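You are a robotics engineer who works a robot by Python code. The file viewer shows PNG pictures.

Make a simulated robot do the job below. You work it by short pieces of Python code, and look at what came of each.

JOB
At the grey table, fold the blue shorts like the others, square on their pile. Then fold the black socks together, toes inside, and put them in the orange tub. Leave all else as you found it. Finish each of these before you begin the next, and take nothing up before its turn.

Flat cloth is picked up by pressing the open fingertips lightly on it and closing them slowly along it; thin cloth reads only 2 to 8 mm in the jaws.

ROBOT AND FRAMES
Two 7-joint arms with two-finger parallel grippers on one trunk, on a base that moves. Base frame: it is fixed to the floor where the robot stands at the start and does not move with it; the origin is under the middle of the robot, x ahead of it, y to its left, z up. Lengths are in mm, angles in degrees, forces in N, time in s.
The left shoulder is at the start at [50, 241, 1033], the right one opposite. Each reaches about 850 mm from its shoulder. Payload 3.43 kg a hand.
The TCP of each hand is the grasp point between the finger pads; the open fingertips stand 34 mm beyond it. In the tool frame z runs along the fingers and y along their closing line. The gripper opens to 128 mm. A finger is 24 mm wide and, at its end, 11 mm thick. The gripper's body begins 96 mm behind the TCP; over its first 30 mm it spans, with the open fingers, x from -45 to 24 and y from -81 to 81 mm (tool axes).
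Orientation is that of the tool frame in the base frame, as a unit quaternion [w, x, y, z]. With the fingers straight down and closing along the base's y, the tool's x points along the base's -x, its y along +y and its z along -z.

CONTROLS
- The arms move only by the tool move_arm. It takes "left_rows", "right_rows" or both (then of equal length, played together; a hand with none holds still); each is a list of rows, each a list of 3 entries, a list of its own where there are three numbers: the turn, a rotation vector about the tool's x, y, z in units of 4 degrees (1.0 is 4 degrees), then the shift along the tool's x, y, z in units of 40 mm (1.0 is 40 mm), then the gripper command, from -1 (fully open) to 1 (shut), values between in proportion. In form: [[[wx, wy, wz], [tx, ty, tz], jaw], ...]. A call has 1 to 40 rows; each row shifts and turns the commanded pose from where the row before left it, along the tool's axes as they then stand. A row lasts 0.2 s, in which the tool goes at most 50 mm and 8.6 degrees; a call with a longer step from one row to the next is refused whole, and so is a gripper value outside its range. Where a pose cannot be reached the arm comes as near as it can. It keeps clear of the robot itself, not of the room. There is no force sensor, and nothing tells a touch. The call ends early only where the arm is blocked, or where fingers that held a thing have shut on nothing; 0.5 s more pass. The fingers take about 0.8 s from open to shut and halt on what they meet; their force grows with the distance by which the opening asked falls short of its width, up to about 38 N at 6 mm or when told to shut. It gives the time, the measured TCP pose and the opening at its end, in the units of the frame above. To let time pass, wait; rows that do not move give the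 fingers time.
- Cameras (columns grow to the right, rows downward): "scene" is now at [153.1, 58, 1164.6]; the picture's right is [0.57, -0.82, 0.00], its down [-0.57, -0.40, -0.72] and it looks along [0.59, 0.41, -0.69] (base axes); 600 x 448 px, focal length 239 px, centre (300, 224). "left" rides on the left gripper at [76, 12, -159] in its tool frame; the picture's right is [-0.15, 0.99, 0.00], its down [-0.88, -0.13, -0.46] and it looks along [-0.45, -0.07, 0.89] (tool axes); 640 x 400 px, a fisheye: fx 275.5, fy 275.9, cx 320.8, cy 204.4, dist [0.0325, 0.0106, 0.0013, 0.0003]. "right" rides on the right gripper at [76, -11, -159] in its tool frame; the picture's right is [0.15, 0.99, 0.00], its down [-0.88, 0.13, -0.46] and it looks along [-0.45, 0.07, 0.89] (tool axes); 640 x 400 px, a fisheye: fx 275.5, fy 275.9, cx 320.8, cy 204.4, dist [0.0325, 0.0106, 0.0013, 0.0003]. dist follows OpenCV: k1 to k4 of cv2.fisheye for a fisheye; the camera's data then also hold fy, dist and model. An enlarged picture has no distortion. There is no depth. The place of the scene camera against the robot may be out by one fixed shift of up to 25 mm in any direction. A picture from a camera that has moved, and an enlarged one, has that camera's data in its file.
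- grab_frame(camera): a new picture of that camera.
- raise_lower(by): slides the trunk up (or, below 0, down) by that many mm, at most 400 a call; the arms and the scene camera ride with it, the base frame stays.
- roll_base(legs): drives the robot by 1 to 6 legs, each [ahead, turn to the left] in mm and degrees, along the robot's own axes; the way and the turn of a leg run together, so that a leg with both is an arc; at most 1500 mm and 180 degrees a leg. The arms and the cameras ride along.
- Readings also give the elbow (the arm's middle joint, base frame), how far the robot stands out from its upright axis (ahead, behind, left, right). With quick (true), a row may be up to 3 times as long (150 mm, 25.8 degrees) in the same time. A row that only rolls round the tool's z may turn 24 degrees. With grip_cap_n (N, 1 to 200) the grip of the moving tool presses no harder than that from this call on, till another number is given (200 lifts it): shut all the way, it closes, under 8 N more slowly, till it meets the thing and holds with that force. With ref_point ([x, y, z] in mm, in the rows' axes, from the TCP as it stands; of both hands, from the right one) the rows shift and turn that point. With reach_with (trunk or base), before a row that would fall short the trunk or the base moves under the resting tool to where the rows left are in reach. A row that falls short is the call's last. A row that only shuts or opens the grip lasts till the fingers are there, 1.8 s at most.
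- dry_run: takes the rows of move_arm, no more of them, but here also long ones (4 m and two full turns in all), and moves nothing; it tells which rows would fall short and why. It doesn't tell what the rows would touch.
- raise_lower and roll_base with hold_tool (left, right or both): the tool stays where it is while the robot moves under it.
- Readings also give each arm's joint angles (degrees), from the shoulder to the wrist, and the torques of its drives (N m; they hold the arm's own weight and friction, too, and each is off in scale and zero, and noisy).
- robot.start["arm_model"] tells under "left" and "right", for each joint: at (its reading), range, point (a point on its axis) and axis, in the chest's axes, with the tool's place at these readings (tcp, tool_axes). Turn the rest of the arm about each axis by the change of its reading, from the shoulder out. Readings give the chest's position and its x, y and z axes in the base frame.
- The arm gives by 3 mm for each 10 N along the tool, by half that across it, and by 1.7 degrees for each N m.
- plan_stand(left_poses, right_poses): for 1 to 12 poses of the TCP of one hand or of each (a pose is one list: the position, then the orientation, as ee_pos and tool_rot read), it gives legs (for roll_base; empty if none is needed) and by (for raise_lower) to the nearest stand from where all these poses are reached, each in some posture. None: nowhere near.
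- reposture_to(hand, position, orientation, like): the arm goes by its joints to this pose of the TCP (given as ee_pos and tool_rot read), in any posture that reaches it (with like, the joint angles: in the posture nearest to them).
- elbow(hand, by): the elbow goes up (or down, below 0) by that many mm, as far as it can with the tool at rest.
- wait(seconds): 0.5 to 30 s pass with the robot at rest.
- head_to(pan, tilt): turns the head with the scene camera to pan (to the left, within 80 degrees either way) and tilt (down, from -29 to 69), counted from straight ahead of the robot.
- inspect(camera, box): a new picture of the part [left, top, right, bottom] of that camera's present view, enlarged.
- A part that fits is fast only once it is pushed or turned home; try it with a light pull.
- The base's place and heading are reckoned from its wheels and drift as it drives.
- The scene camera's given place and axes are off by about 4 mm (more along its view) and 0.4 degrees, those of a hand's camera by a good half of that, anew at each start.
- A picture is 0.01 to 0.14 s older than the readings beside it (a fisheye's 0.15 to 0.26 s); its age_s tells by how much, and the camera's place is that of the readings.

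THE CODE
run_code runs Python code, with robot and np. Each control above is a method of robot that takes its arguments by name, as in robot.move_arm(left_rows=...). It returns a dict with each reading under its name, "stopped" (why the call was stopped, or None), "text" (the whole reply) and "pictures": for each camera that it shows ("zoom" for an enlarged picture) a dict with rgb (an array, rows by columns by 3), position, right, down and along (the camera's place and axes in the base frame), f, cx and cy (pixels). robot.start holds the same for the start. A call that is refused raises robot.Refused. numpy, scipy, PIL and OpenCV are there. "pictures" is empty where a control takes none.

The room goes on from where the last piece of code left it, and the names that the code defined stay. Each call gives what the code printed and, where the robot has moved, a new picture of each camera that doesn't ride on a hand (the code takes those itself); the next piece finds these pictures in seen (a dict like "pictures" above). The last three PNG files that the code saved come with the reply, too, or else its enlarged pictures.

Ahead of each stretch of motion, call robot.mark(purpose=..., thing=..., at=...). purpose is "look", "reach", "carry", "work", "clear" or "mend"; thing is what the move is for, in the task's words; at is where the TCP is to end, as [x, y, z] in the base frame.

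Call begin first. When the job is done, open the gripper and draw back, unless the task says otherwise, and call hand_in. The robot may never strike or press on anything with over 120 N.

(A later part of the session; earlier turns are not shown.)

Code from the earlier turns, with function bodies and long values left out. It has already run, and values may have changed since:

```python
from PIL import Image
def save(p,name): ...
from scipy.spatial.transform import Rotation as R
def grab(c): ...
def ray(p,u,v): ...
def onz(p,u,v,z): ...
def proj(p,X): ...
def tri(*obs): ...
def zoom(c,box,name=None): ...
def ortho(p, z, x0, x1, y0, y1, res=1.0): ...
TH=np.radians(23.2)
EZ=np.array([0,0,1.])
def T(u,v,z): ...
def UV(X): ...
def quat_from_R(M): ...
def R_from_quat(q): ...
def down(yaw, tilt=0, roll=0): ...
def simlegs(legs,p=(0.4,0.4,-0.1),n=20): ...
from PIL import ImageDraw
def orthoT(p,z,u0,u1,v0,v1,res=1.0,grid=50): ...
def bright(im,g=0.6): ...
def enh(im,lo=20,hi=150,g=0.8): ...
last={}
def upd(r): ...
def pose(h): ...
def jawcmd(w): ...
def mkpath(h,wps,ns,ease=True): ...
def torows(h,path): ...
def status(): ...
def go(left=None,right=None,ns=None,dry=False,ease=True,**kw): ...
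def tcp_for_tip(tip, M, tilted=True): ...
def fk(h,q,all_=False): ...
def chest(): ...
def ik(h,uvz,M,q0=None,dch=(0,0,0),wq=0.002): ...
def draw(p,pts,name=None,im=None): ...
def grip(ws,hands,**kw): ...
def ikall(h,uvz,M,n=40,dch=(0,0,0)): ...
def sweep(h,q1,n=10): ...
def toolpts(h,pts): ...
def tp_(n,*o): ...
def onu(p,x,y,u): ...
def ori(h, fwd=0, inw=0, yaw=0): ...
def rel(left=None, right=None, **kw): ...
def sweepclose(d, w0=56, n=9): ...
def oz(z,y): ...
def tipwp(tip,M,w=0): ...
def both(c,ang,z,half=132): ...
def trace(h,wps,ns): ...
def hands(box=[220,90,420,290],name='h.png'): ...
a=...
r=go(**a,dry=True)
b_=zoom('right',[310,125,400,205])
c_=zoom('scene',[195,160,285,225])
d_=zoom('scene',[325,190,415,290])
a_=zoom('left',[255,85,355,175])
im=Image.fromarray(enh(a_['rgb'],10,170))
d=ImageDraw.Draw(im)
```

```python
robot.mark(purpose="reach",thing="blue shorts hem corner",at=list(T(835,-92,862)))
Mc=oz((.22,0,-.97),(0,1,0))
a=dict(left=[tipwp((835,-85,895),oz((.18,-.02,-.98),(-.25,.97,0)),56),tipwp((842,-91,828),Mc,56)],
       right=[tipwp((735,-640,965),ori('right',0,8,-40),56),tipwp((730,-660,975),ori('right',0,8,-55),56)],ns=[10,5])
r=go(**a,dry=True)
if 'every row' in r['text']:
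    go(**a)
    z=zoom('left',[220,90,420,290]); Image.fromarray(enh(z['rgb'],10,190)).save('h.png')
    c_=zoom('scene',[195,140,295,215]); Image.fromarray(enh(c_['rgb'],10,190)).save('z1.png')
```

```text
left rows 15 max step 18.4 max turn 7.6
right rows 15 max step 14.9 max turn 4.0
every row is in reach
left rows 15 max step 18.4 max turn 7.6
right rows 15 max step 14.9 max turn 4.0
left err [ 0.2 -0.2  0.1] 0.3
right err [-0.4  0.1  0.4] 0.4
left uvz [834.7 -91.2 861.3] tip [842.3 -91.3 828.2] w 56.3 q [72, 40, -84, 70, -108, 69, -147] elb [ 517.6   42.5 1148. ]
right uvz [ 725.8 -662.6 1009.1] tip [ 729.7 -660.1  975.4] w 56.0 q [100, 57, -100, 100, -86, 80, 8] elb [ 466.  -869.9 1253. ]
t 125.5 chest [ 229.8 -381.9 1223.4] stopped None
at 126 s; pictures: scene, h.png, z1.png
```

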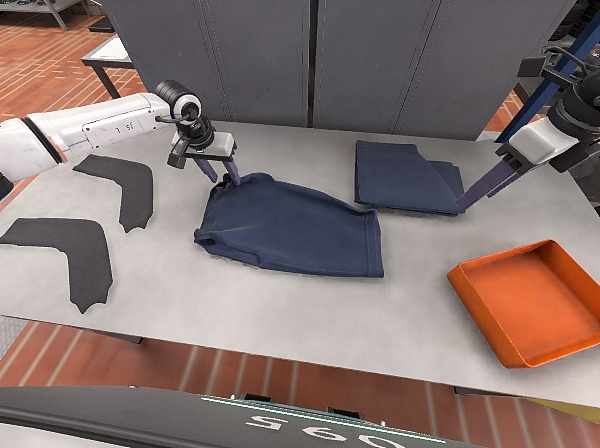

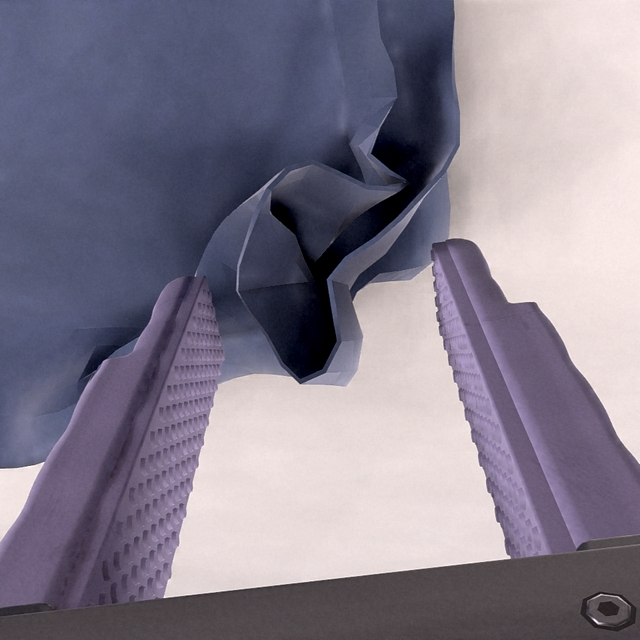

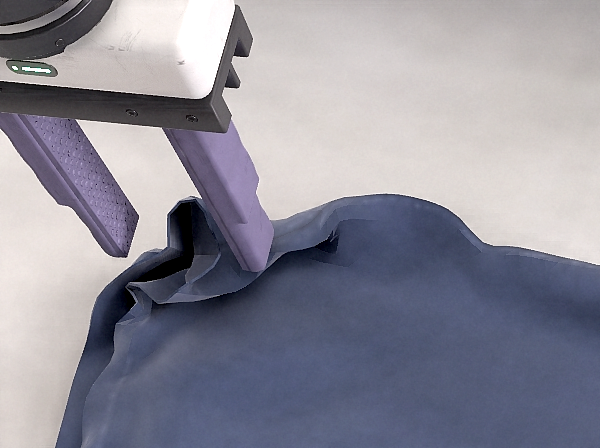

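```python
robot.mark(purpose="work",thing="blue shorts hem corner",at=list(T(870,-35,850)))
rel(left=[((0,0,0),0)])
Mc2=oz((.3,-.45,-.85),(0,1,0))
a=dict(left=[tipwp((862,-70,835),oz((.26,-.25,-.93),(0,1,0)),0),tipwp((876,-56,820),Mc2,0)],ns=[4,4])
r=go(**a,dry=True)
if 'every row' in r['text']:
    go(**a)
    z=zoom('left',[180,40,460,290]); Image.fromarray(enh(z['rgb'],10,190)).save('h.png')
    c_=zoom('scene',[175,140,305,240]); Image.fromarray(enh(c_['rgb'],10,190)).save('z1.png')
```

```text
left uvz [834.7 -91.2 861.7] tip [842.3 -91.3 828.6] w 2.8 q [72, 40, -84, 70, -108, 69, -147] elb [ 517.6   42.5 1148. ]
right uvz [ 725.8 -662.7 1009.3] tip [ 729.7 -660.2  975.6] w 56.0 q [100, 57, -100, 100, -86, 80, 8] elb [ 466.  -869.9 1253. ]
t 126.8 chest [ 229.8 -381.9 1223.4] stopped None
left rows 8 max step 11.7 max turn 3.6
left hand would fall short: row 5, 6, 7, 8 (row 5: joint 7 at its end (1 is at the shoulder); short by 4.0 mm and 2.0 degrees; another posture of the arm reaches the last pose; with reach_with the robot looks for a place from which the rows are in reach)
at 127 s; pictures: scene
```

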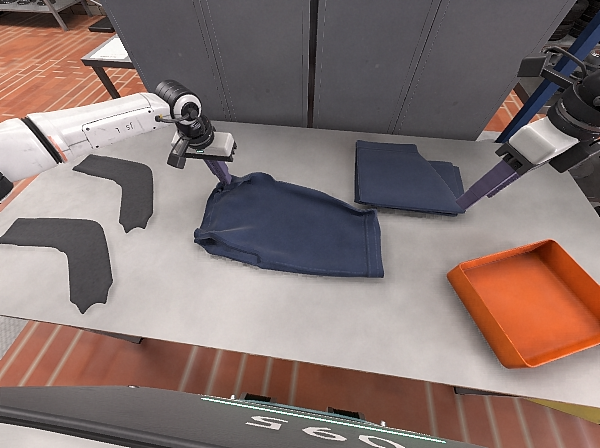

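```python
Mc2=oz((.3,-.25,-.92),(-.2,1,0))
a=dict(left=[tipwp((862,-70,833),oz((.26,-.12,-.95),(-.1,1,0)),0),tipwp((876,-56,818),Mc2,0)],ns=[4,4])
r=go(**a,dry=True)
if 'every row' in r['text']:
    go(**a)
    z=zoom('left',[180,40,460,290]); Image.fromarray(enh(z['rgb'],10,190)).save('h.png')
    c_=zoom('scene',[175,140,305,240]); Image.fromarray(enh(c_['rgb'],10,190)).save('z1.png')
```

```text
left rows 8 max step 10.4 max turn 2.4
every row is in reach
left rows 8 max step 10.4 max turn 2.4
left err [ 0.4  0.5 -0.3] 0.2
left uvz [866.2 -47.  849. ] tip [876.3 -55.6 817.7] w 2.8 q [66, 41, -74, 54, -92, 59, -164] elb [ 504.6   50.3 1129. ]
right uvz [ 725.9 -662.8 1009.2] tip [ 729.7 -660.2  975.5] w 56.0 q [100, 57, -100, 100, -86, 80, 8] elb [ 466.  -869.9 1253. ]
t 128.9 chest [ 229.9 -382.  1223.4] stopped None
at 129 s; pictures: scene, h.png, z1.png
```

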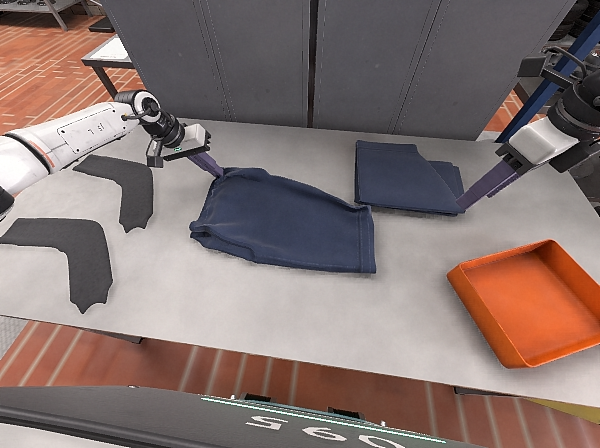

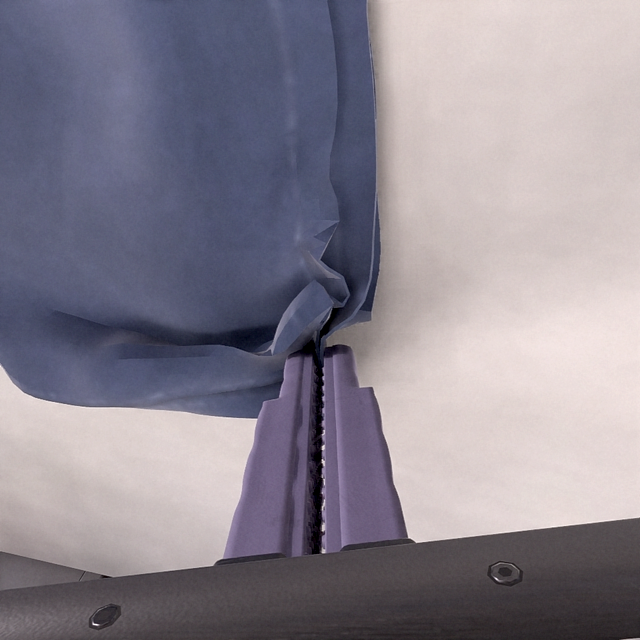

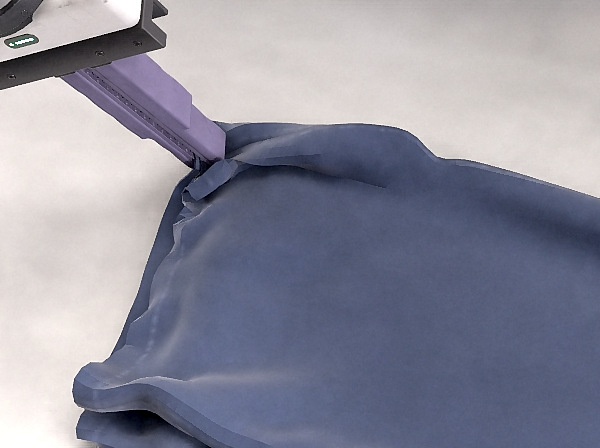

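```python
robot.mark(purpose="reach",thing="blue shorts waistband",at=list(T(705,-485,836)))
Mw=oz((.12,.085,-.99),(0,1,0.085))
a=dict(left=[tipwp((877,-50,820),Mc2,40),tipwp((870,-35,880),oz((.3,-.15,-.94),(-.2,1,0)),50),tipwp((780,-250,915),oz((.25,-.05,-.96),(-.1,1,0)),70),tipwp((705,-480,875),Mw,78)],ns=[3,3,7,8])
r=go(**a,dry=True)
if 'every row' in r['text']:
    go(**a)
    zl=zoom('left',[150,20,490,290]); Image.fromarray(enh(zl['rgb'],10,190)).save('h.png')
    zs=zoom('scene',[150,150,410,320]); Image.fromarray(np.hstack([bright(orthoT(zs,810,540,950,-580,0,0.9)),bright(orthoT(zl,810,540,950,-600,-300,0.9))])).save('o.png')
```

```text
left rows 21 max step 44.5 max turn 2.0
every row is in reach
left rows 21 max step 44.5 max turn 2.0
left err [-0.6 -1.4 -0.7] 0.4
left uvz [ 700.4 -484.3  907.9] tip [ 704.3 -481.4  874.2] w 78.0 q [78, -12, -90, 62, -109, 90, -106] elb [ 573.  -221.7 1163. ]
right uvz [ 725.9 -662.8 1009.3] tip [ 729.8 -660.2  975.6] w 56.0 q [100, 57, -100, 100, -86, 80, 8] elb [ 466.  -869.9 1253. ]
t 133.7 chest [ 229.8 -382.  1223.1] stopped None
at 134 s; pictures: scene, h.png, o.png
```

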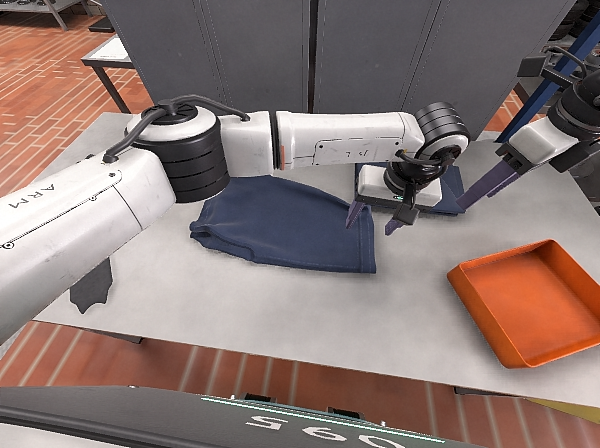

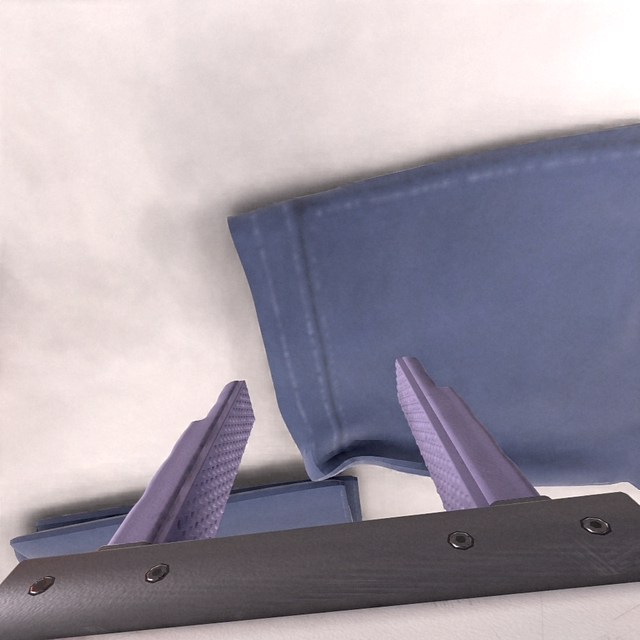

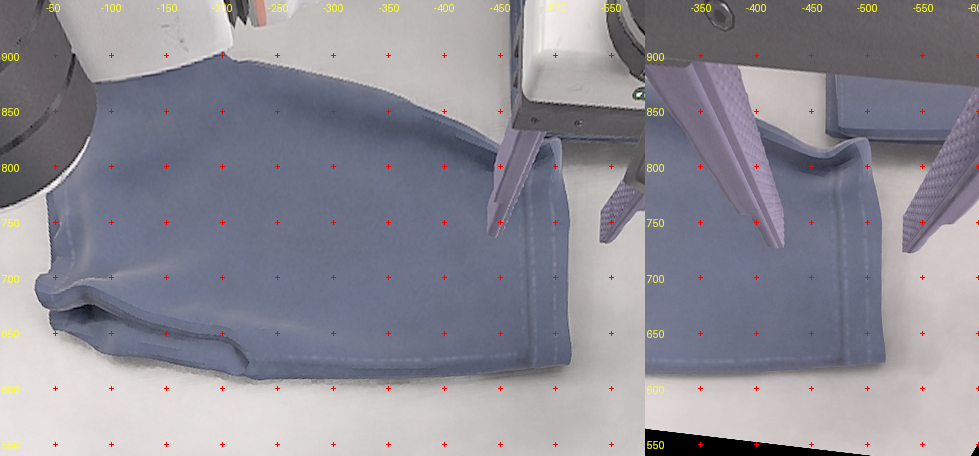

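```python
go(left=[tipwp((712,-485,818),Mw,78),tipwp((712,-485,804),Mw,78)],ns=[3,2])
rel(left=sweepclose((0,28,-2.5),78,11))
zl=zoom('left',[200,60,440,290]); zr=zoom('right',[100,0,540,300])
Image.fromarray(np.hstack([enh(zl['rgb'],10,190),enh(zr['rgb'],10,190)])).save('h.png')
c_=zoom('scene',[300,180,420,290]); Image.fromarray(enh(c_['rgb'],10,190)).save('z1.png')
```

```text
left rows 5 max step 25.2 max turn 0.1
left err [1.3 0.5 1.6] 0.4
left uvz [ 709.2 -487.4  839.2] tip [ 713.5 -484.4  805.6] w 77.7 q [72, -15, -95, 53, -112, 82, -110] elb [ 558.8 -239.5 1132. ]
right uvz [ 725.8 -662.8 1009.4] tip [ 729.7 -660.3  975.7] w 56.0 q [100, 57, -100, 100, -86, 80, 8] elb [ 466.  -869.9 1253. ]
t 134.9 chest [ 229.7 -382.1 1223.2] stopped None
left uvz [ 708.6 -461.4  839.5] tip [ 713.  -458.6  805.9] w 9.8 q [73, -9, -96, 61, -112, 82, -107] elb [ 568.2 -207.6 1132. ]
right uvz [ 725.3 -662.8 1009.5] tip [ 729.2 -660.3  975.8] w 56.0 q [100, 57, -100, 100, -86, 80, 8] elb [ 466.  -869.9 1253. ]
t 137.9 chest [ 229.2 -382.  1223.1] stopped None
at 138 s; pictures: scene, h.png, z1.png
```

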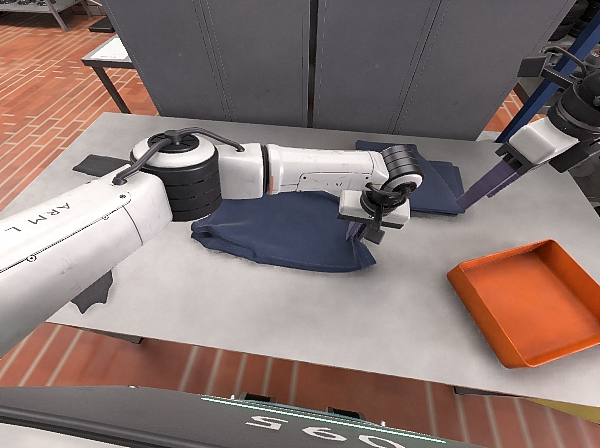

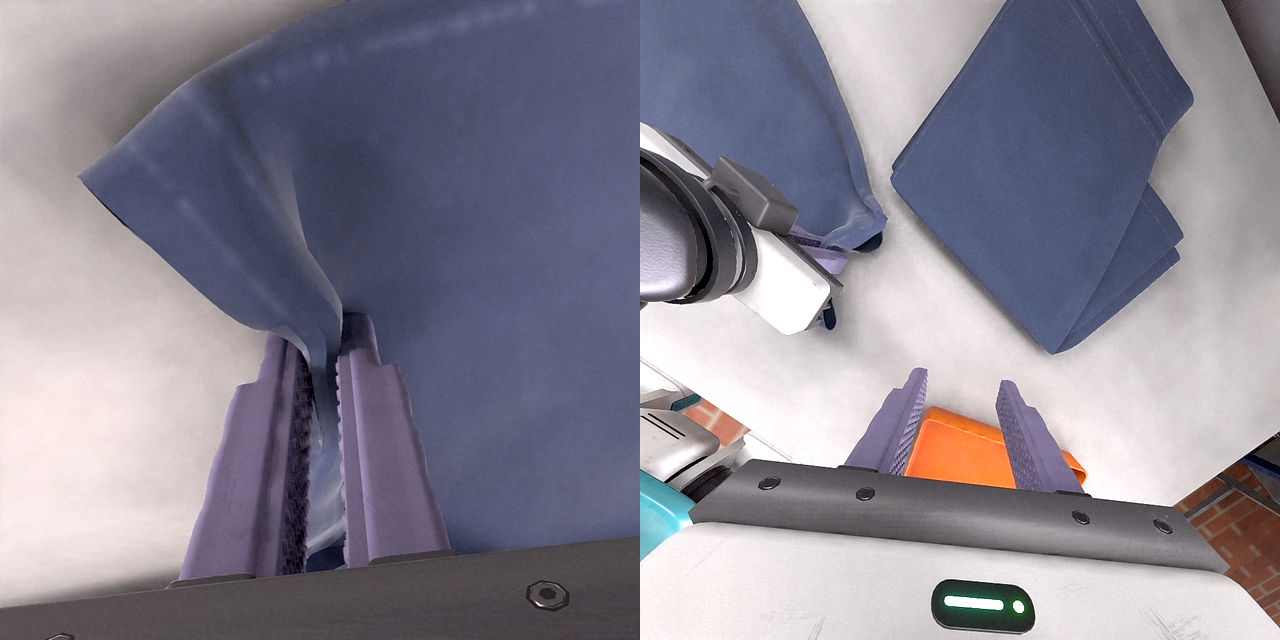

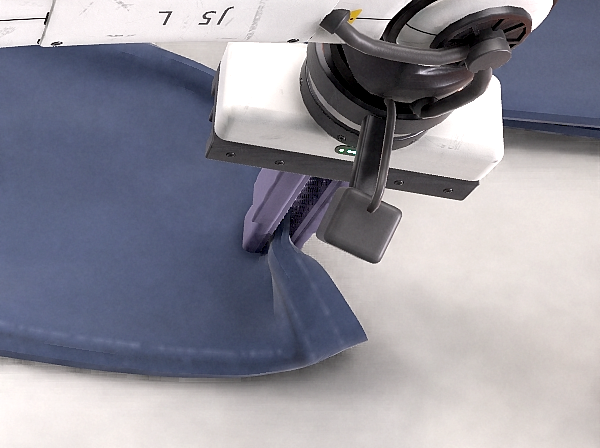

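```python
robot.mark(purpose="work",thing="blue shorts",at=list(T(712,-58,870)))
a=dict(left=[tipwp((712,-425,900),oz((.12,.03,-.99),(0,1,0))),tipwp((712,-335,978),oz((.15,-.05,-.98),(0,1,0)))],ns=[5,5])
r=go(**a,dry=True)
if 'every row' in r['text']:
    go(**a)
    zl=zoom('left',[150,20,490,290]); zr=zoom('right',[100,0,400,220])
    Image.fromarray(np.hstack([enh(zl['rgb'],10,190),enh(zr['rgb'],10,190)])).save('h.png')
    c_=zoom('scene',[170,140,400,300]); Image.fromarray(enh(c_['rgb'],10,190)).save('z1.png')
```

```text
left rows 10 max step 31.5 max turn 1.0
every row is in reach
left rows 10 max step 31.5 max turn 1.0
left err [ 0.9  1.4 -2.5] 0.4
left uvz [ 707.8 -331.9 1009.1] tip [ 712.7 -333.4  975.5] w 9.4 q [85, 22, -81, 97, -101, 93, -107] elb [ 572.2  -40.7 1202. ]
right uvz [ 725.9 -662.9 1009.3] tip [ 729.7 -660.3  975.6] w 56.0 q [100, 57, -100, 100, -86, 80, 8] elb [ 466.  -869.9 1252. ]
t 140.3 chest [ 229.8 -381.9 1222.2] stopped None
at 141 s; pictures: scene, h.png, z1.png
```

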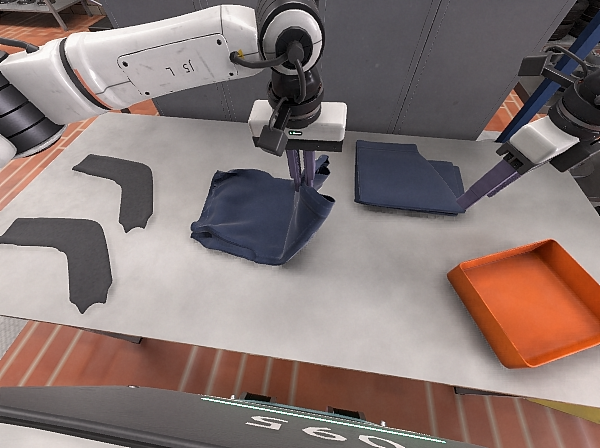

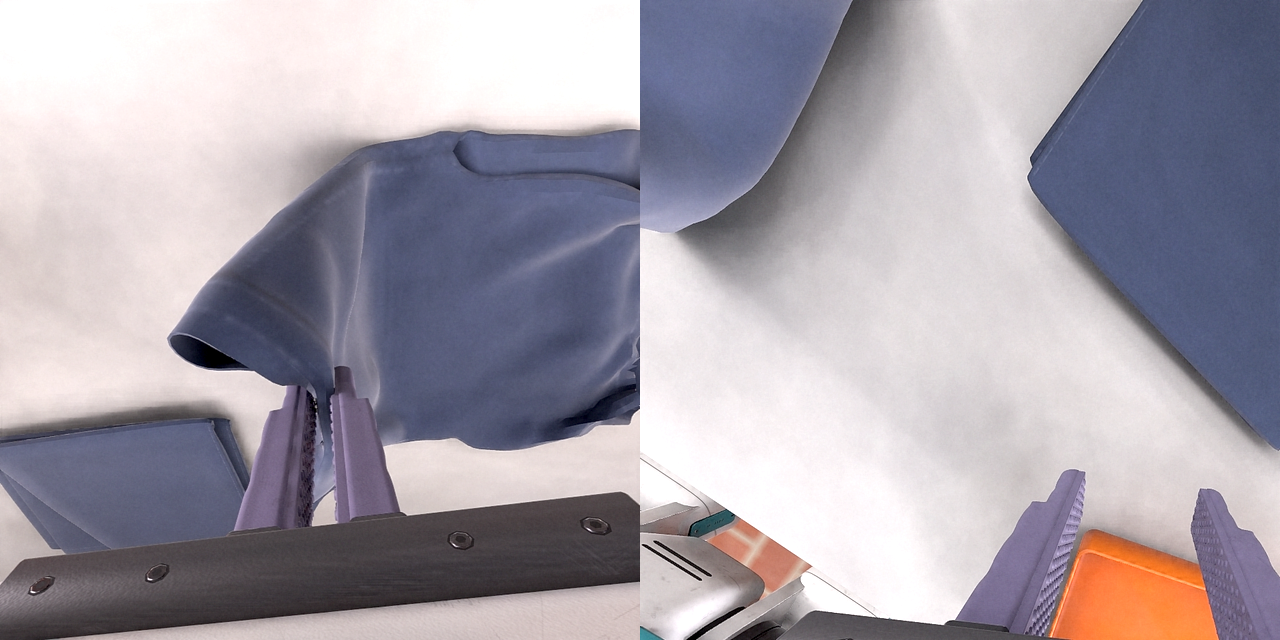

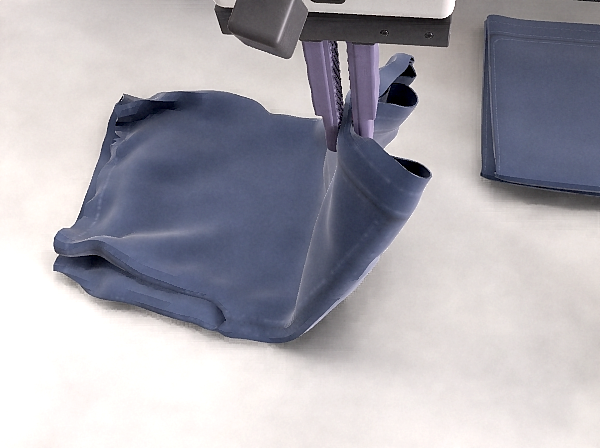

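```python
Me=oz((.2,-.25,-.95),(0,1,0))
a=dict(left=[tipwp((712,-230,1000),oz((.17,-.1,-.98),(0,1,0))),tipwp((712,-115,945),oz((.2,-.18,-.96),(0,1,0))),tipwp((712,-52,845),Me)],ns=[5,5,6])
r=go(**a,dry=True); trace('left',a['left'],a['ns'])
if 'every row' in r['text']:
    go(**a)
    zl=zoom('left',[100,20,490,290]); 
    Image.fromarray(enh(zl['rgb'],10,190)).save('h.png')
    c_=zoom('scene',[130,140,340,300]); Image.fromarray(enh(c_['rgb'],10,190)).save('z1.png')
```

```text
left rows 16 max step 29.1 max turn 1.0
every row is in reach
left 4 [  85   42  -76  107  -97   92 -117] 0.0 [ 521.    53.5 1204.8] wrist [ 666.1 -203.  1264.7] cam [ 604.3 -210.7 1176.2]
left 9 [  76   64  -76  109  -96   78 -137] 0.0 [ 429.7  129.  1188.6] wrist [ 657.8  -66.3 1205. ] cam [ 598.9  -80.2 1115.3]
left 15 [  64   69  -80   99  -93   60 -155] 0.0 [ 394.8  143.  1170. ] wrist [ 658.1   15.3 1100.9] cam [ 599.1   -3.9 1012.2]
left rows 16 max step 29.1 max turn 1.0
left err [ 0.7 -0.4  0.3] 0.5
left uvz [705.9 -43.9 877.5] tip [712.9 -52.2 845.3] w 9.4 q [62, 69, -77, 99, -95, 61, -154] elb [ 393.9  142.3 1166. ]
right uvz [ 725.8 -662.8 1009.3] tip [ 729.6 -660.2  975.6] w 56.0 q [100, 57, -100, 100, -86, 80, 8] elb [ 466.  -869.9 1252. ]
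t 144.2 chest [ 229.8 -382.  1222.2] stopped None
at 144 s; pictures: scene, h.png, z1.png
```

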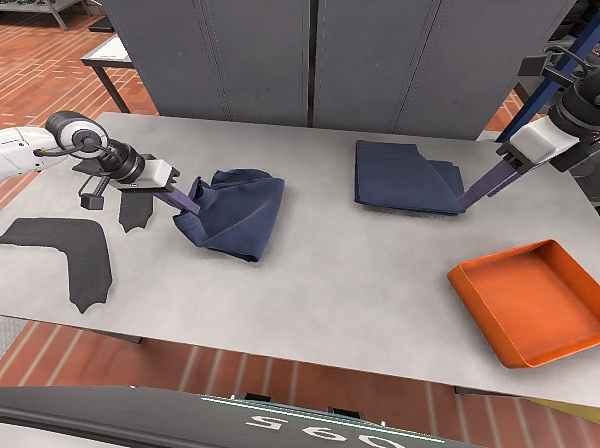

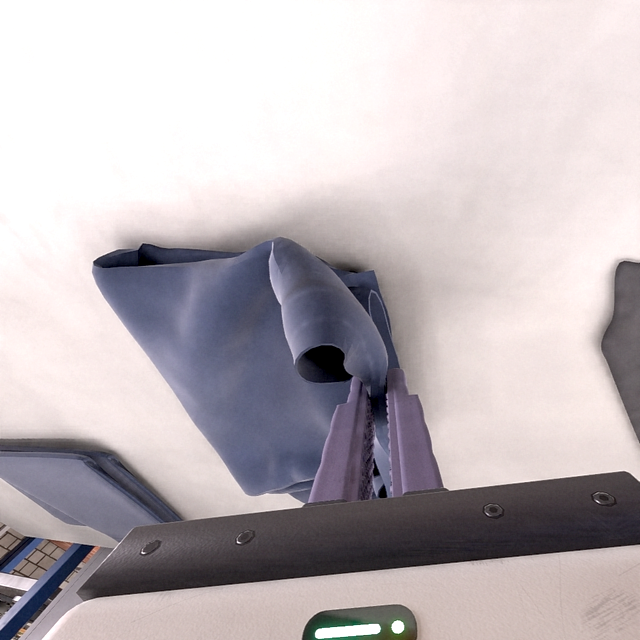

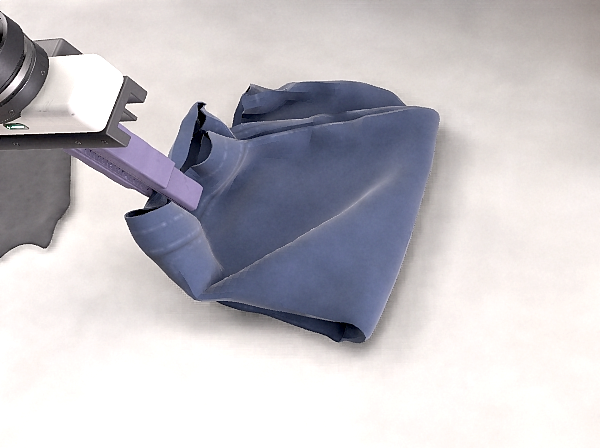

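```python
print([UV(onz(c_,*xy,815)) for xy in [(436,110),(366,340)]])
robot.mark(purpose="clear",thing="blue shorts",at=list(T(660,0,960)))
a=dict(left=[tipwp((712,-50,840),Me,20),tipwp((712,-30,836),oz((.2,-.15,-.96),(0,1,0)),48),tipwp((712,20,838),oz((.2,-.08,-.97),(0,1,0)),48),tipwp((700,25,900),oz((.2,-.08,-.97),(0,1,0)),56),tipwp((660,-20,960),oz((.15,-.05,-.97),(0,1,0)),70)],ns=[3,3,6,3,4])
r=go(**a,dry=True)
if 'every row' in r['text']:
    go(**a)
    zl=zoom('left',[40,20,440,290]); 
    Image.fromarray(enh(zl['rgb'],10,190)).save('h.png')
    zs=zoom('scene',[130,140,340,300]); Image.fromarray(enh(zs['rgb'],10,190)).save('z1.png')
    Image.fromarray(bright(orthoT(zs,815,560,950,-320,80,0.6))).save('o.png')
```

```text
[array([ 883.3, -247.8,  815. ]), array([ 610.9, -237.8,  815. ])]
left rows 19 max step 28.3 max turn 1.9
every row is in reach
left rows 19 max step 28.3 max turn 1.9
left err [0.4 0.6 0.3] 0.5
left uvz [655.2 -17.7 993.9] tip [660.3 -19.6 960.3] w 70.3 q [76, 77, -73, 114, -94, 85, -144] elb [ 367.5  156.9 1206. ]
right uvz [ 725.9 -662.8 1009.4] tip [ 729.8 -660.2  975.7] w 56.0 q [100, 57, -100, 100, -86, 80, 8] elb [ 466.  -869.9 1253. ]
t 148.4 chest [ 229.8 -382.  1222.8] stopped None
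at 148 s; pictures: scene, h.png, z1.png, o.png
```

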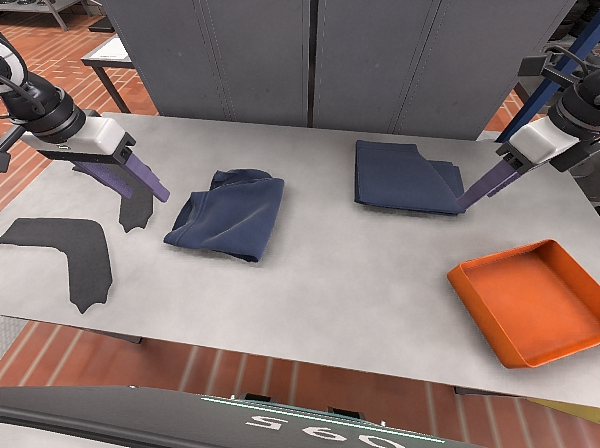

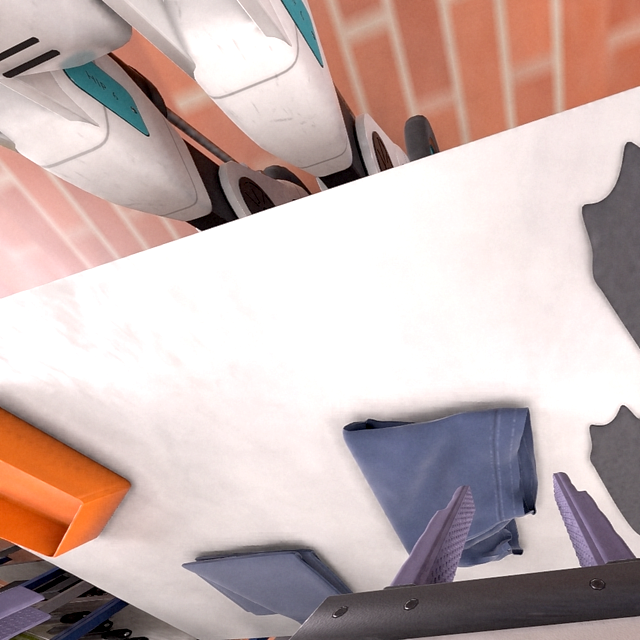

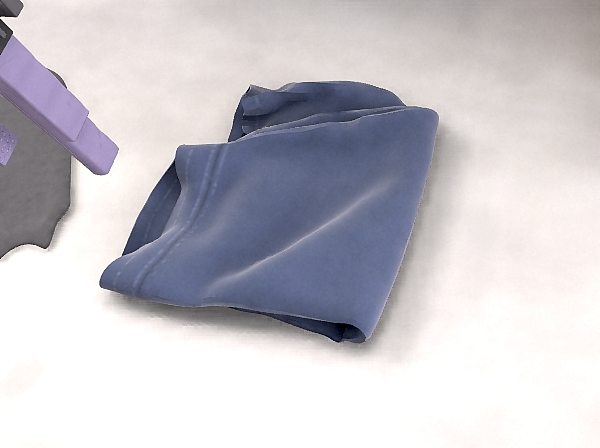

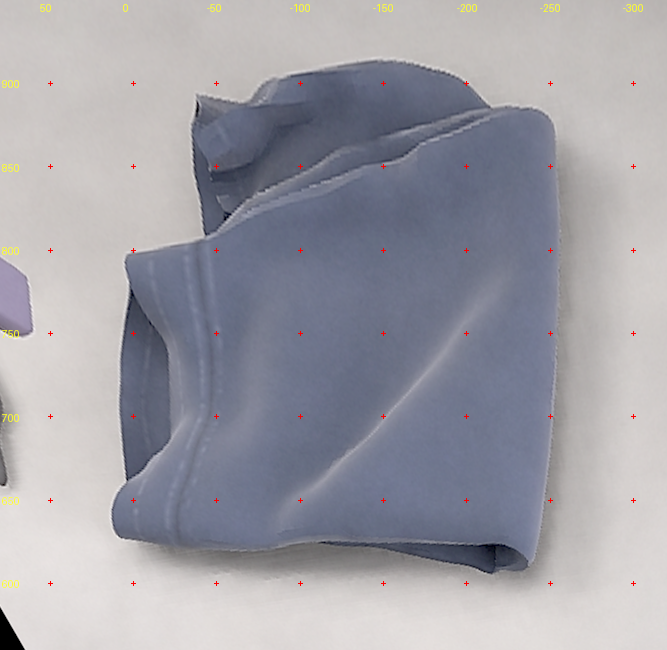

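```python
def ikat(h,uvz,M,base,q0,cz=1223):
    # base=(u,v,heading rel. table)
    C=R.from_euler('z',np.degrees(TH)+base[2],degrees=True).as_matrix(); c=T(base[0],base[1],cz)
    sv=(last['chest position'],last['chest axes']); last['chest position']=c; last['chest axes']=C.T
    try: return ik(h,uvz,M,q0)
    finally: last['chest position'],last['chest axes']=sv
ML_p=oz((.2,.085,-.98),(0,-1,-.085)); MR_p=oz((.17,.085,-.98),(0,-1,-.085))
print(UV(ML_p[:,0]),UV(MR_p[:,0]))
ML_h=oz((.8,-.2,-.55),(-1,0,0)); MR_h=oz((.8,.1,-.55),(-1,0,0))
ML_e=oz((.88,-.18,-.42),(-.4,0,-.9)); MR_e=oz((.88,.1,-.42),(-.4,0,-.9))
ML_h=oz((.8,-.2,-.55),(-.55,0,-.8)); MR_h=oz((.8,.1,-.55),(-.55,0,-.8))
seq=[((220,-386,22),(640,-228,805),ML_p,(835,-232,805),MR_p),
     ((220,-386,22),(660,-190,1100),oz((.3,-.1,-.95),(-.7,-.7,0)),(800,-330,1100),oz((.4,.2,-.9),(-.7,-.7,0))),
     ((220,-386,22),(700,-150,1110),oz((.6,-.1,-.8),(-.8,-.35,-.5)),(775,-330,1110),oz((.5,.3,-.8),(-.8,-.35,-.5))),
     ((230,-597,0),(1035,-500,1075),ML_h,(1035,-695,1075),MR_h),
     ((230,-597,0),(840,-500,850),ML_e,(840,-695,850),MR_e)]
ql=[80,50,-80,100,-95,80,40]; qr=[90,10,-110,70,-80,70,50]
for b,pl,Ml,pr,Mr in seq:
    ql,el,_=ikat('left',tipwp(pl,Ml)[0],Ml,b,ql); qr,er,_=ikat('right',tipwp(pr,Mr)[0],Mr,b,qr); print(ql,el,qr,er)
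```

```text
[ 1.  -0.   0.2] [ 1.  -0.   0.2]
[  70   11  -95   92 -123   81   63] 0.0 [  84    8 -114   51  -86   59   68] 0.0
[ 93  22 -70  99 -94  96  10] 0.0 [ 118   40 -104  103  -91   75  128] 0.0
[  91   34  -72  111 -109   81  -17] 0.0 [ 118   47 -102  118 -102   72  162] 0.0
[  86   21  -82   62 -128   45  -43] 0.0 [  99   16 -107   61 -121   41  153] 0.0
[  98    7 -144   99 -161   61   48] 65.7 [  66   35  -91   99 -161   56  169] 89.8
at 148 s; pictures: none, as the robot has not moved
```

```python
def lean(f,side,y0=(-1,0,0)):
    z=np.array([np.sin(np.radians(f)),np.sin(np.radians(side)),-np.cos(np.radians(f))]); return oz(z,(-np.cos(np.radians(f)),0,-np.sin(np.radians(f))))
for cz in (1223,1120):
  for fe in (35,45):
    ql=[86,21,-82,62,-128,45,-43]; qr=[99,16,-107,61,-121,41,153]; print(cz,fe)
    for s in np.linspace(0,1,6):
        u=1035+(840-1035)*s; z=1075+(850-1075)*s; f=55+(fe-55)*s
        Ml=lean(f,-12); Mr=lean(f,10)
        ql,el,_=ikat('left',tipwp((u,-500,z),Ml)[0],Ml,(230,-597,0),ql,cz); qr,er,_=ikat('right',tipwp((u,-695,z),Mr)[0],Mr,(230,-597,0),qr,cz)
        if s in(0,1) or el>0 or er>0: print(ql,el,qr,er)
```

```text
1223 35
[  86   20  -82   61 -127   46  -44] 0.0 [  98   19 -106   61 -117   38  147] 0.0
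[  68   34  -89   94 -138   55  -22] 0.0 [  80   32 -105   94 -135   50  169] 0.0
1223 45
[  86   20  -82   61 -127   46  -44] 0.0 [  98   19 -106   61 -117   38  147] 0.0
[  62   36  -87   99 -157   53  -12] 0.0 [  62   35  -88   99 -158   56  169] 0.0
1120 35
[  95   18  -78   57 -119   54  -52] 0.0 [ 105   17  -99   56 -106   47  135] 0.0
[  79   37  -86  100 -126   64  -24] 0.0 [  96   34 -108  100 -120   54  167] 0.0
1120 45
[  95   18  -78   57 -119   54  -52] 0.0 [ 105   17  -99   56 -106   47  135] 0.0
[  75   39  -87  108 -143   61  -15] 0.0 [  79   38  -92  108 -143   62  169] 0.0
at 148 s; pictures: none, as the robot has not moved
```

```python
robot.mark(purpose="reach",thing="folded blue shorts",at=list(T(640,-228,838)))
r=upd(robot.roll_base(legs=[[-15,22]])); status(); print(last['robot x, y, heading'])
ML_p=oz((.34,.085,-.94),(0,-1,-.085)); MR_p=oz((.14,.085,-.99),(0,1,.085))
print(UV(ML_p[:,0]),UV(MR_p[:,0]))
a=dict(left=[tipwp((570,-50,940),ori('left',10,5,10),66),tipwp((638,-226,875),ML_p,66)],
       right=[tipwp((835,-360,940),ori('right',8,8,25),66),tipwp((840,-232,875),MR_p,66)],ns=[11,11])
r=go(**a,dry=True); trace('left',a['left'],a['ns']);trace('right',a['right'],a['ns'])
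```

```text
left uvz [472.7 112.8 993.1] tip [478.  112.9 959.5] w 70.3 q [75, 77, -73, 114, -94, 85, -144] elb [ 139.5  165.4 1206. ]
right uvz [ 780.6 -459.2 1009.2] tip [ 783.3 -455.4  975.5] w 56.0 q [100, 57, -100, 100, -86, 80, 8] elb [ 617.9 -749.  1253. ]
t 150.1 chest [ 215.6 -385.3 1222.7] stopped None
[347.5, -269.8, 45.5]
[ 0.9 -0.   0.3] [-1.   0.  -0.1]
left rows 22 max step 24.5 max turn 7.2
right rows 22 max step 17.8 max turn 5.9
every row is in reach
left 10 [  74   49  -73  114 -103   88  -40] 0.0 [ 279.8  142.2 1166.9] wrist [ 519.9  -34.9 1204.9] cam [ 546.2 -114.  1135.9]
left 21 [  59   13  -76  105 -138   97   59] 0.0 [ 397.1    5.8 1071.3] wrist [ 546.5 -248.9 1128. ] cam [ 644.1 -244.5 1081.5]
right 10 [ 93  39 -98  79 -85  74 -55] 0.0 [ 655.3 -661.7 1231.6] wrist [ 817.2 -409.8 1204.8] cam [ 789.1 -328.  1139.7]
right 21 [  87   11 -101   52  -90   71 -115] 0.0 [ 652.5 -508.8 1200. ] wrist [ 802.3 -254.9 1141.4] cam [ 737.8 -247.5 1054.8]
at 150 s; pictures: scene
```

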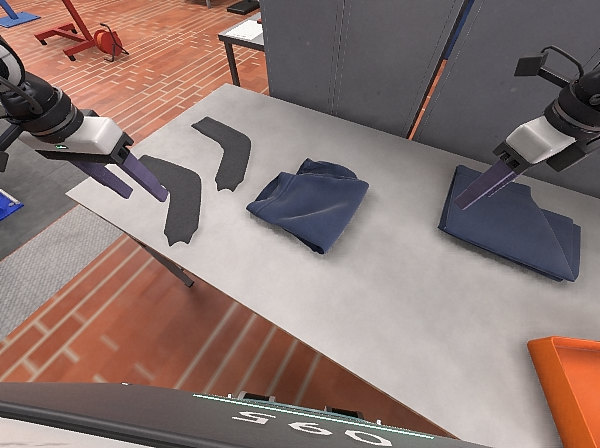

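```python
zs=zoom('scene',[225,140,395,270]); Image.fromarray(bright(orthoT(zs,815,560,950,-320,80,0.6))).save('z1.png')
go(**a)
zl=zoom('left',[150,20,490,290]); zr=zoom('right',[150,20,490,290])
Image.fromarray(np.hstack([enh(zl['rgb'],10,190),enh(zr['rgb'],10,190)])).save('h.png')
Image.fromarray(np.hstack([bright(orthoT(zl,815,580,920,-320,-140,0.5,20)),bright(orthoT(zr,815,580,920,-320,-140,0.5,20))])).save('o.png')
```

```text
left rows 22 max step 24.5 max turn 7.2
right rows 22 max step 17.8 max turn 5.9
left err [0.2 0.7 0.5] 0.3
right err [-0.7  0.1 -0.4] 0.2
left uvz [ 626.7 -228.1  907.4] tip [ 638.2 -225.2  875.5] w 67.2 q [61, 13, -77, 105, -137, 97, 60] elb [ 398.3    7.7 1077. ]
right uvz [ 834.5 -234.7  908.1] tip [ 839.2 -232.   874.5] w 66.1 q [86, 11, -101, 52, -91, 71, -115] elb [ 651.7 -507.8 1199. ]
t 154.9 chest [ 215.2 -384.9 1223.3] stopped None
at 155 s; pictures: scene, z1.png, h.png, o.png
```

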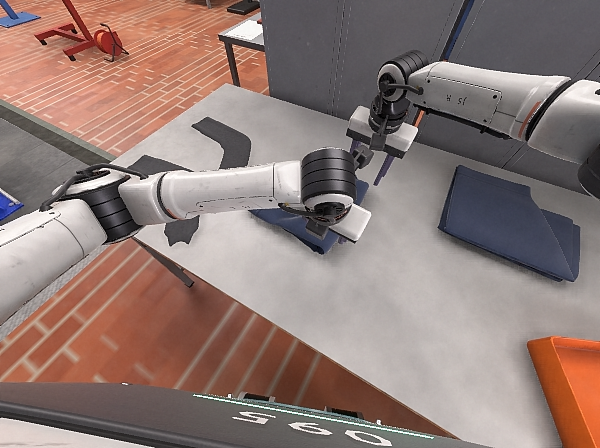

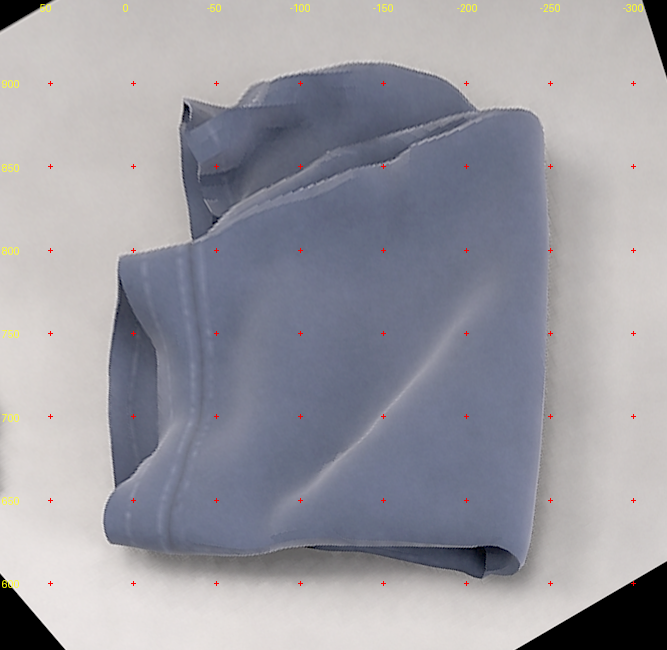

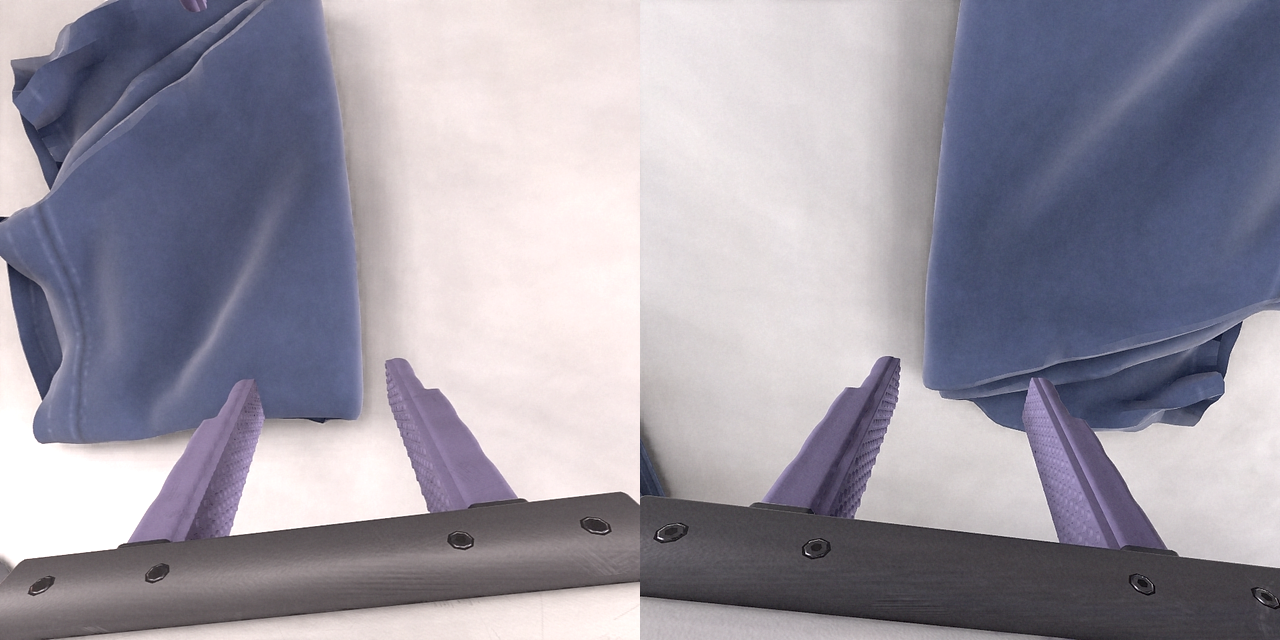

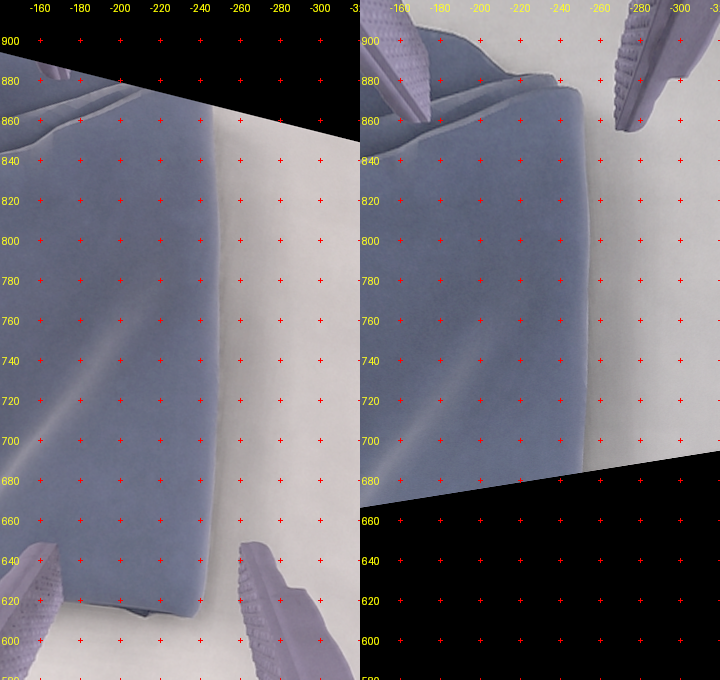

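```python
go(left=[tipwp((643,-226,825),ML_p,66),tipwp((645,-226,807.5),ML_p,66)],right=[tipwp((836,-233,823),MR_p,66),tipwp((836,-233,805.5),MR_p,66)],ns=[3,2])
rel(left=sweepclose((0,18,-1),66,10),right=sweepclose((0,18,-1),66,10))
zl=zoom('left',[150,20,490,290]); zr=zoom('right',[150,20,490,290])
Image.fromarray(np.hstack([enh(zl['rgb'],10,190),enh(zr['rgb'],10,190)])).save('h.png')
```

```text
left rows 5 max step 21.9 max turn 0.1
right rows 5 max step 22.4 max turn 0.1
left err [-0.2 -0.5  0.7] 0.2
right err [0.2 0.7 1.5] 0.1
left uvz [ 633.2 -229.4  840.1] tip [ 644.7 -226.4  808.2] w 67.2 q [56, 13, -82, 98, -143, 88, 58] elb [ 387.5    0.4 1053. ]
right uvz [ 831.5 -235.2  840.5] tip [ 836.2 -232.4  807. ] w 65.8 q [79, 8, -102, 46, -93, 65, -116] elb [ 642.5 -496.2 1162. ]
t 156.4 chest [ 214.9 -385.1 1223.4] stopped None
left uvz [ 634.2 -213.7  842.4] tip [ 646.2 -211.1  810.7] w 10.5 q [56, 16, -82, 100, -142, 86, 57] elb [ 379.1   13.8 1056. ]
right uvz [ 831.3 -218.9  843.3] tip [ 836.2 -216.   809.8] w 11.5 q [79, 4, -102, 41, -93, 65, -118] elb [ 635.5 -476.9 1160. ]
t 159.5 chest [ 213.8 -385.7 1223.3] stopped None
at 159 s; pictures: scene, h.png
```

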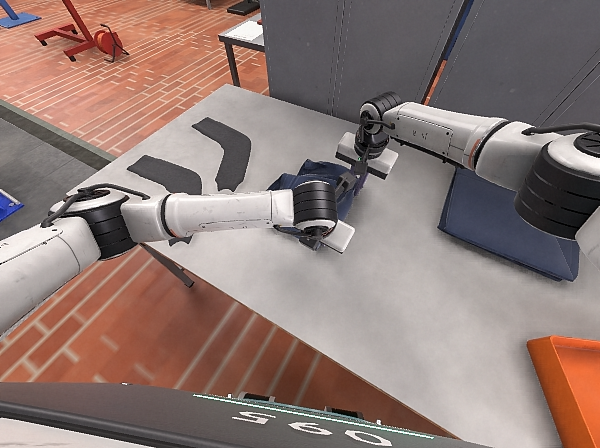

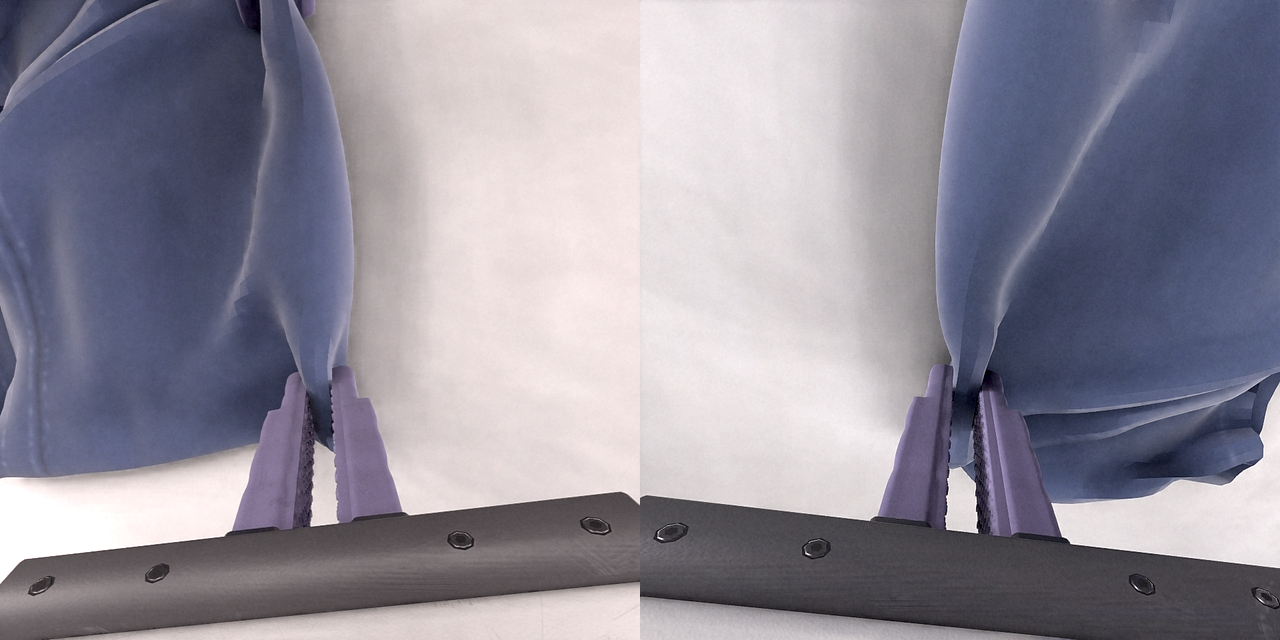

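```python
def pair(c,ang,f,half=95.5,inl=18,inr=4):
    # c: centre of tips; ang: heading (table frame) of the packet's 'ahead'; f: forward lean
    Rz=R.from_rotvec(EZ*np.radians(ang)).as_matrix()
    d=np.array([-np.sin(np.radians(ang)),np.cos(np.radians(ang)),0])*half
    return tipwp(np.array(c)+d,Rz@ori('left',f,inl,0)),tipwp(np.array(c)-d,Rz@ori('right',f,inr,0))
ws=[pair((741,-205,900),90,5,inl=20,inr=-8),pair((725,-185,1060),75,8,inl=19,inr=-3),pair((690,-195,1150),22,22)]
a=dict(left=[w[0] for w in ws],right=[w[1] for w in ws],ns=[5,7,12])
r=go(**a,dry=True); trace('left',a['left'],a['ns']);trace('right',a['right'],a['ns'])
if 'every row' in r['text']:
    robot.mark(purpose="carry",thing="folded blue shorts",at=list(T(840,-500,875)))
    go(**a); hands([100,0,540,300]);
```

```text
left rows 24 max step 27.7 max turn 4.5
right rows 24 max step 26.8 max turn 4.4
every row is in reach
left 4 [  63   16  -74  106 -134   97   57] 0.0 [ 395.6   21.2 1090.1] wrist [ 553.2 -227.1 1152.8] cam [ 650.9 -223.1 1106.6]
left 11 [  79   22  -61  110 -112  109   39] 0.0 [ 400.5   57.6 1176.1] wrist [ 538.7 -171.9 1312.8] cam [ 634.  -190.5 1265.2]
left 23 [ 85  33 -52 104 -99 100 -29] 0.0 [ 357.2  102.9 1211.9] wrist [ 533.8  -65.1 1388.1] cam [ 587.  -147.2 1342. ]
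right 4 [  88    6  -99   46  -90   74 -116] 0.0 [ 642.5 -481.7 1207.7] wrist [ 798.9 -228.3 1166.4] cam [ 734.4 -220.7 1079.9]
right 11 [ 102    8  -93   49  -82   89 -102] 0.0 [ 641.8 -498.5 1286.3] wrist [ 793.9 -242.3 1327. ] cam [ 727.4 -212.8 1246.9]
right 23 [116  32 -90 101 -85  88 -21] 0.0 [ 635.5 -633.8 1341.7] wrist [ 639.3 -338.8 1399.7] cam [ 633.7 -253.5 1333.4]
left rows 24 max step 27.7 max turn 4.5
right rows 24 max step 26.8 max turn 4.4
left err [ 3.5  1.3 -4.7] 0.8
right err [ 2.6  0.8 -4.4] 0.6
left uvz [ 642.6  -99.9 1175.3] tip [ 657.4 -105.1 1145.1] w 9.4 q [92, 36, -62, 103, -93, 94, -28] elb [ 344.6  113.4 1240. ]
right uvz [ 717.5 -289.7 1177. ] tip [ 728.1 -282.7 1145.5] w 9.8 q [117, 32, -92, 100, -84, 87, -22] elb [ 634.5 -634.2 1344. ]
t 164.7 chest [ 215.4 -384.8 1221.8] stopped None
at 165 s; pictures: scene, h.png
```

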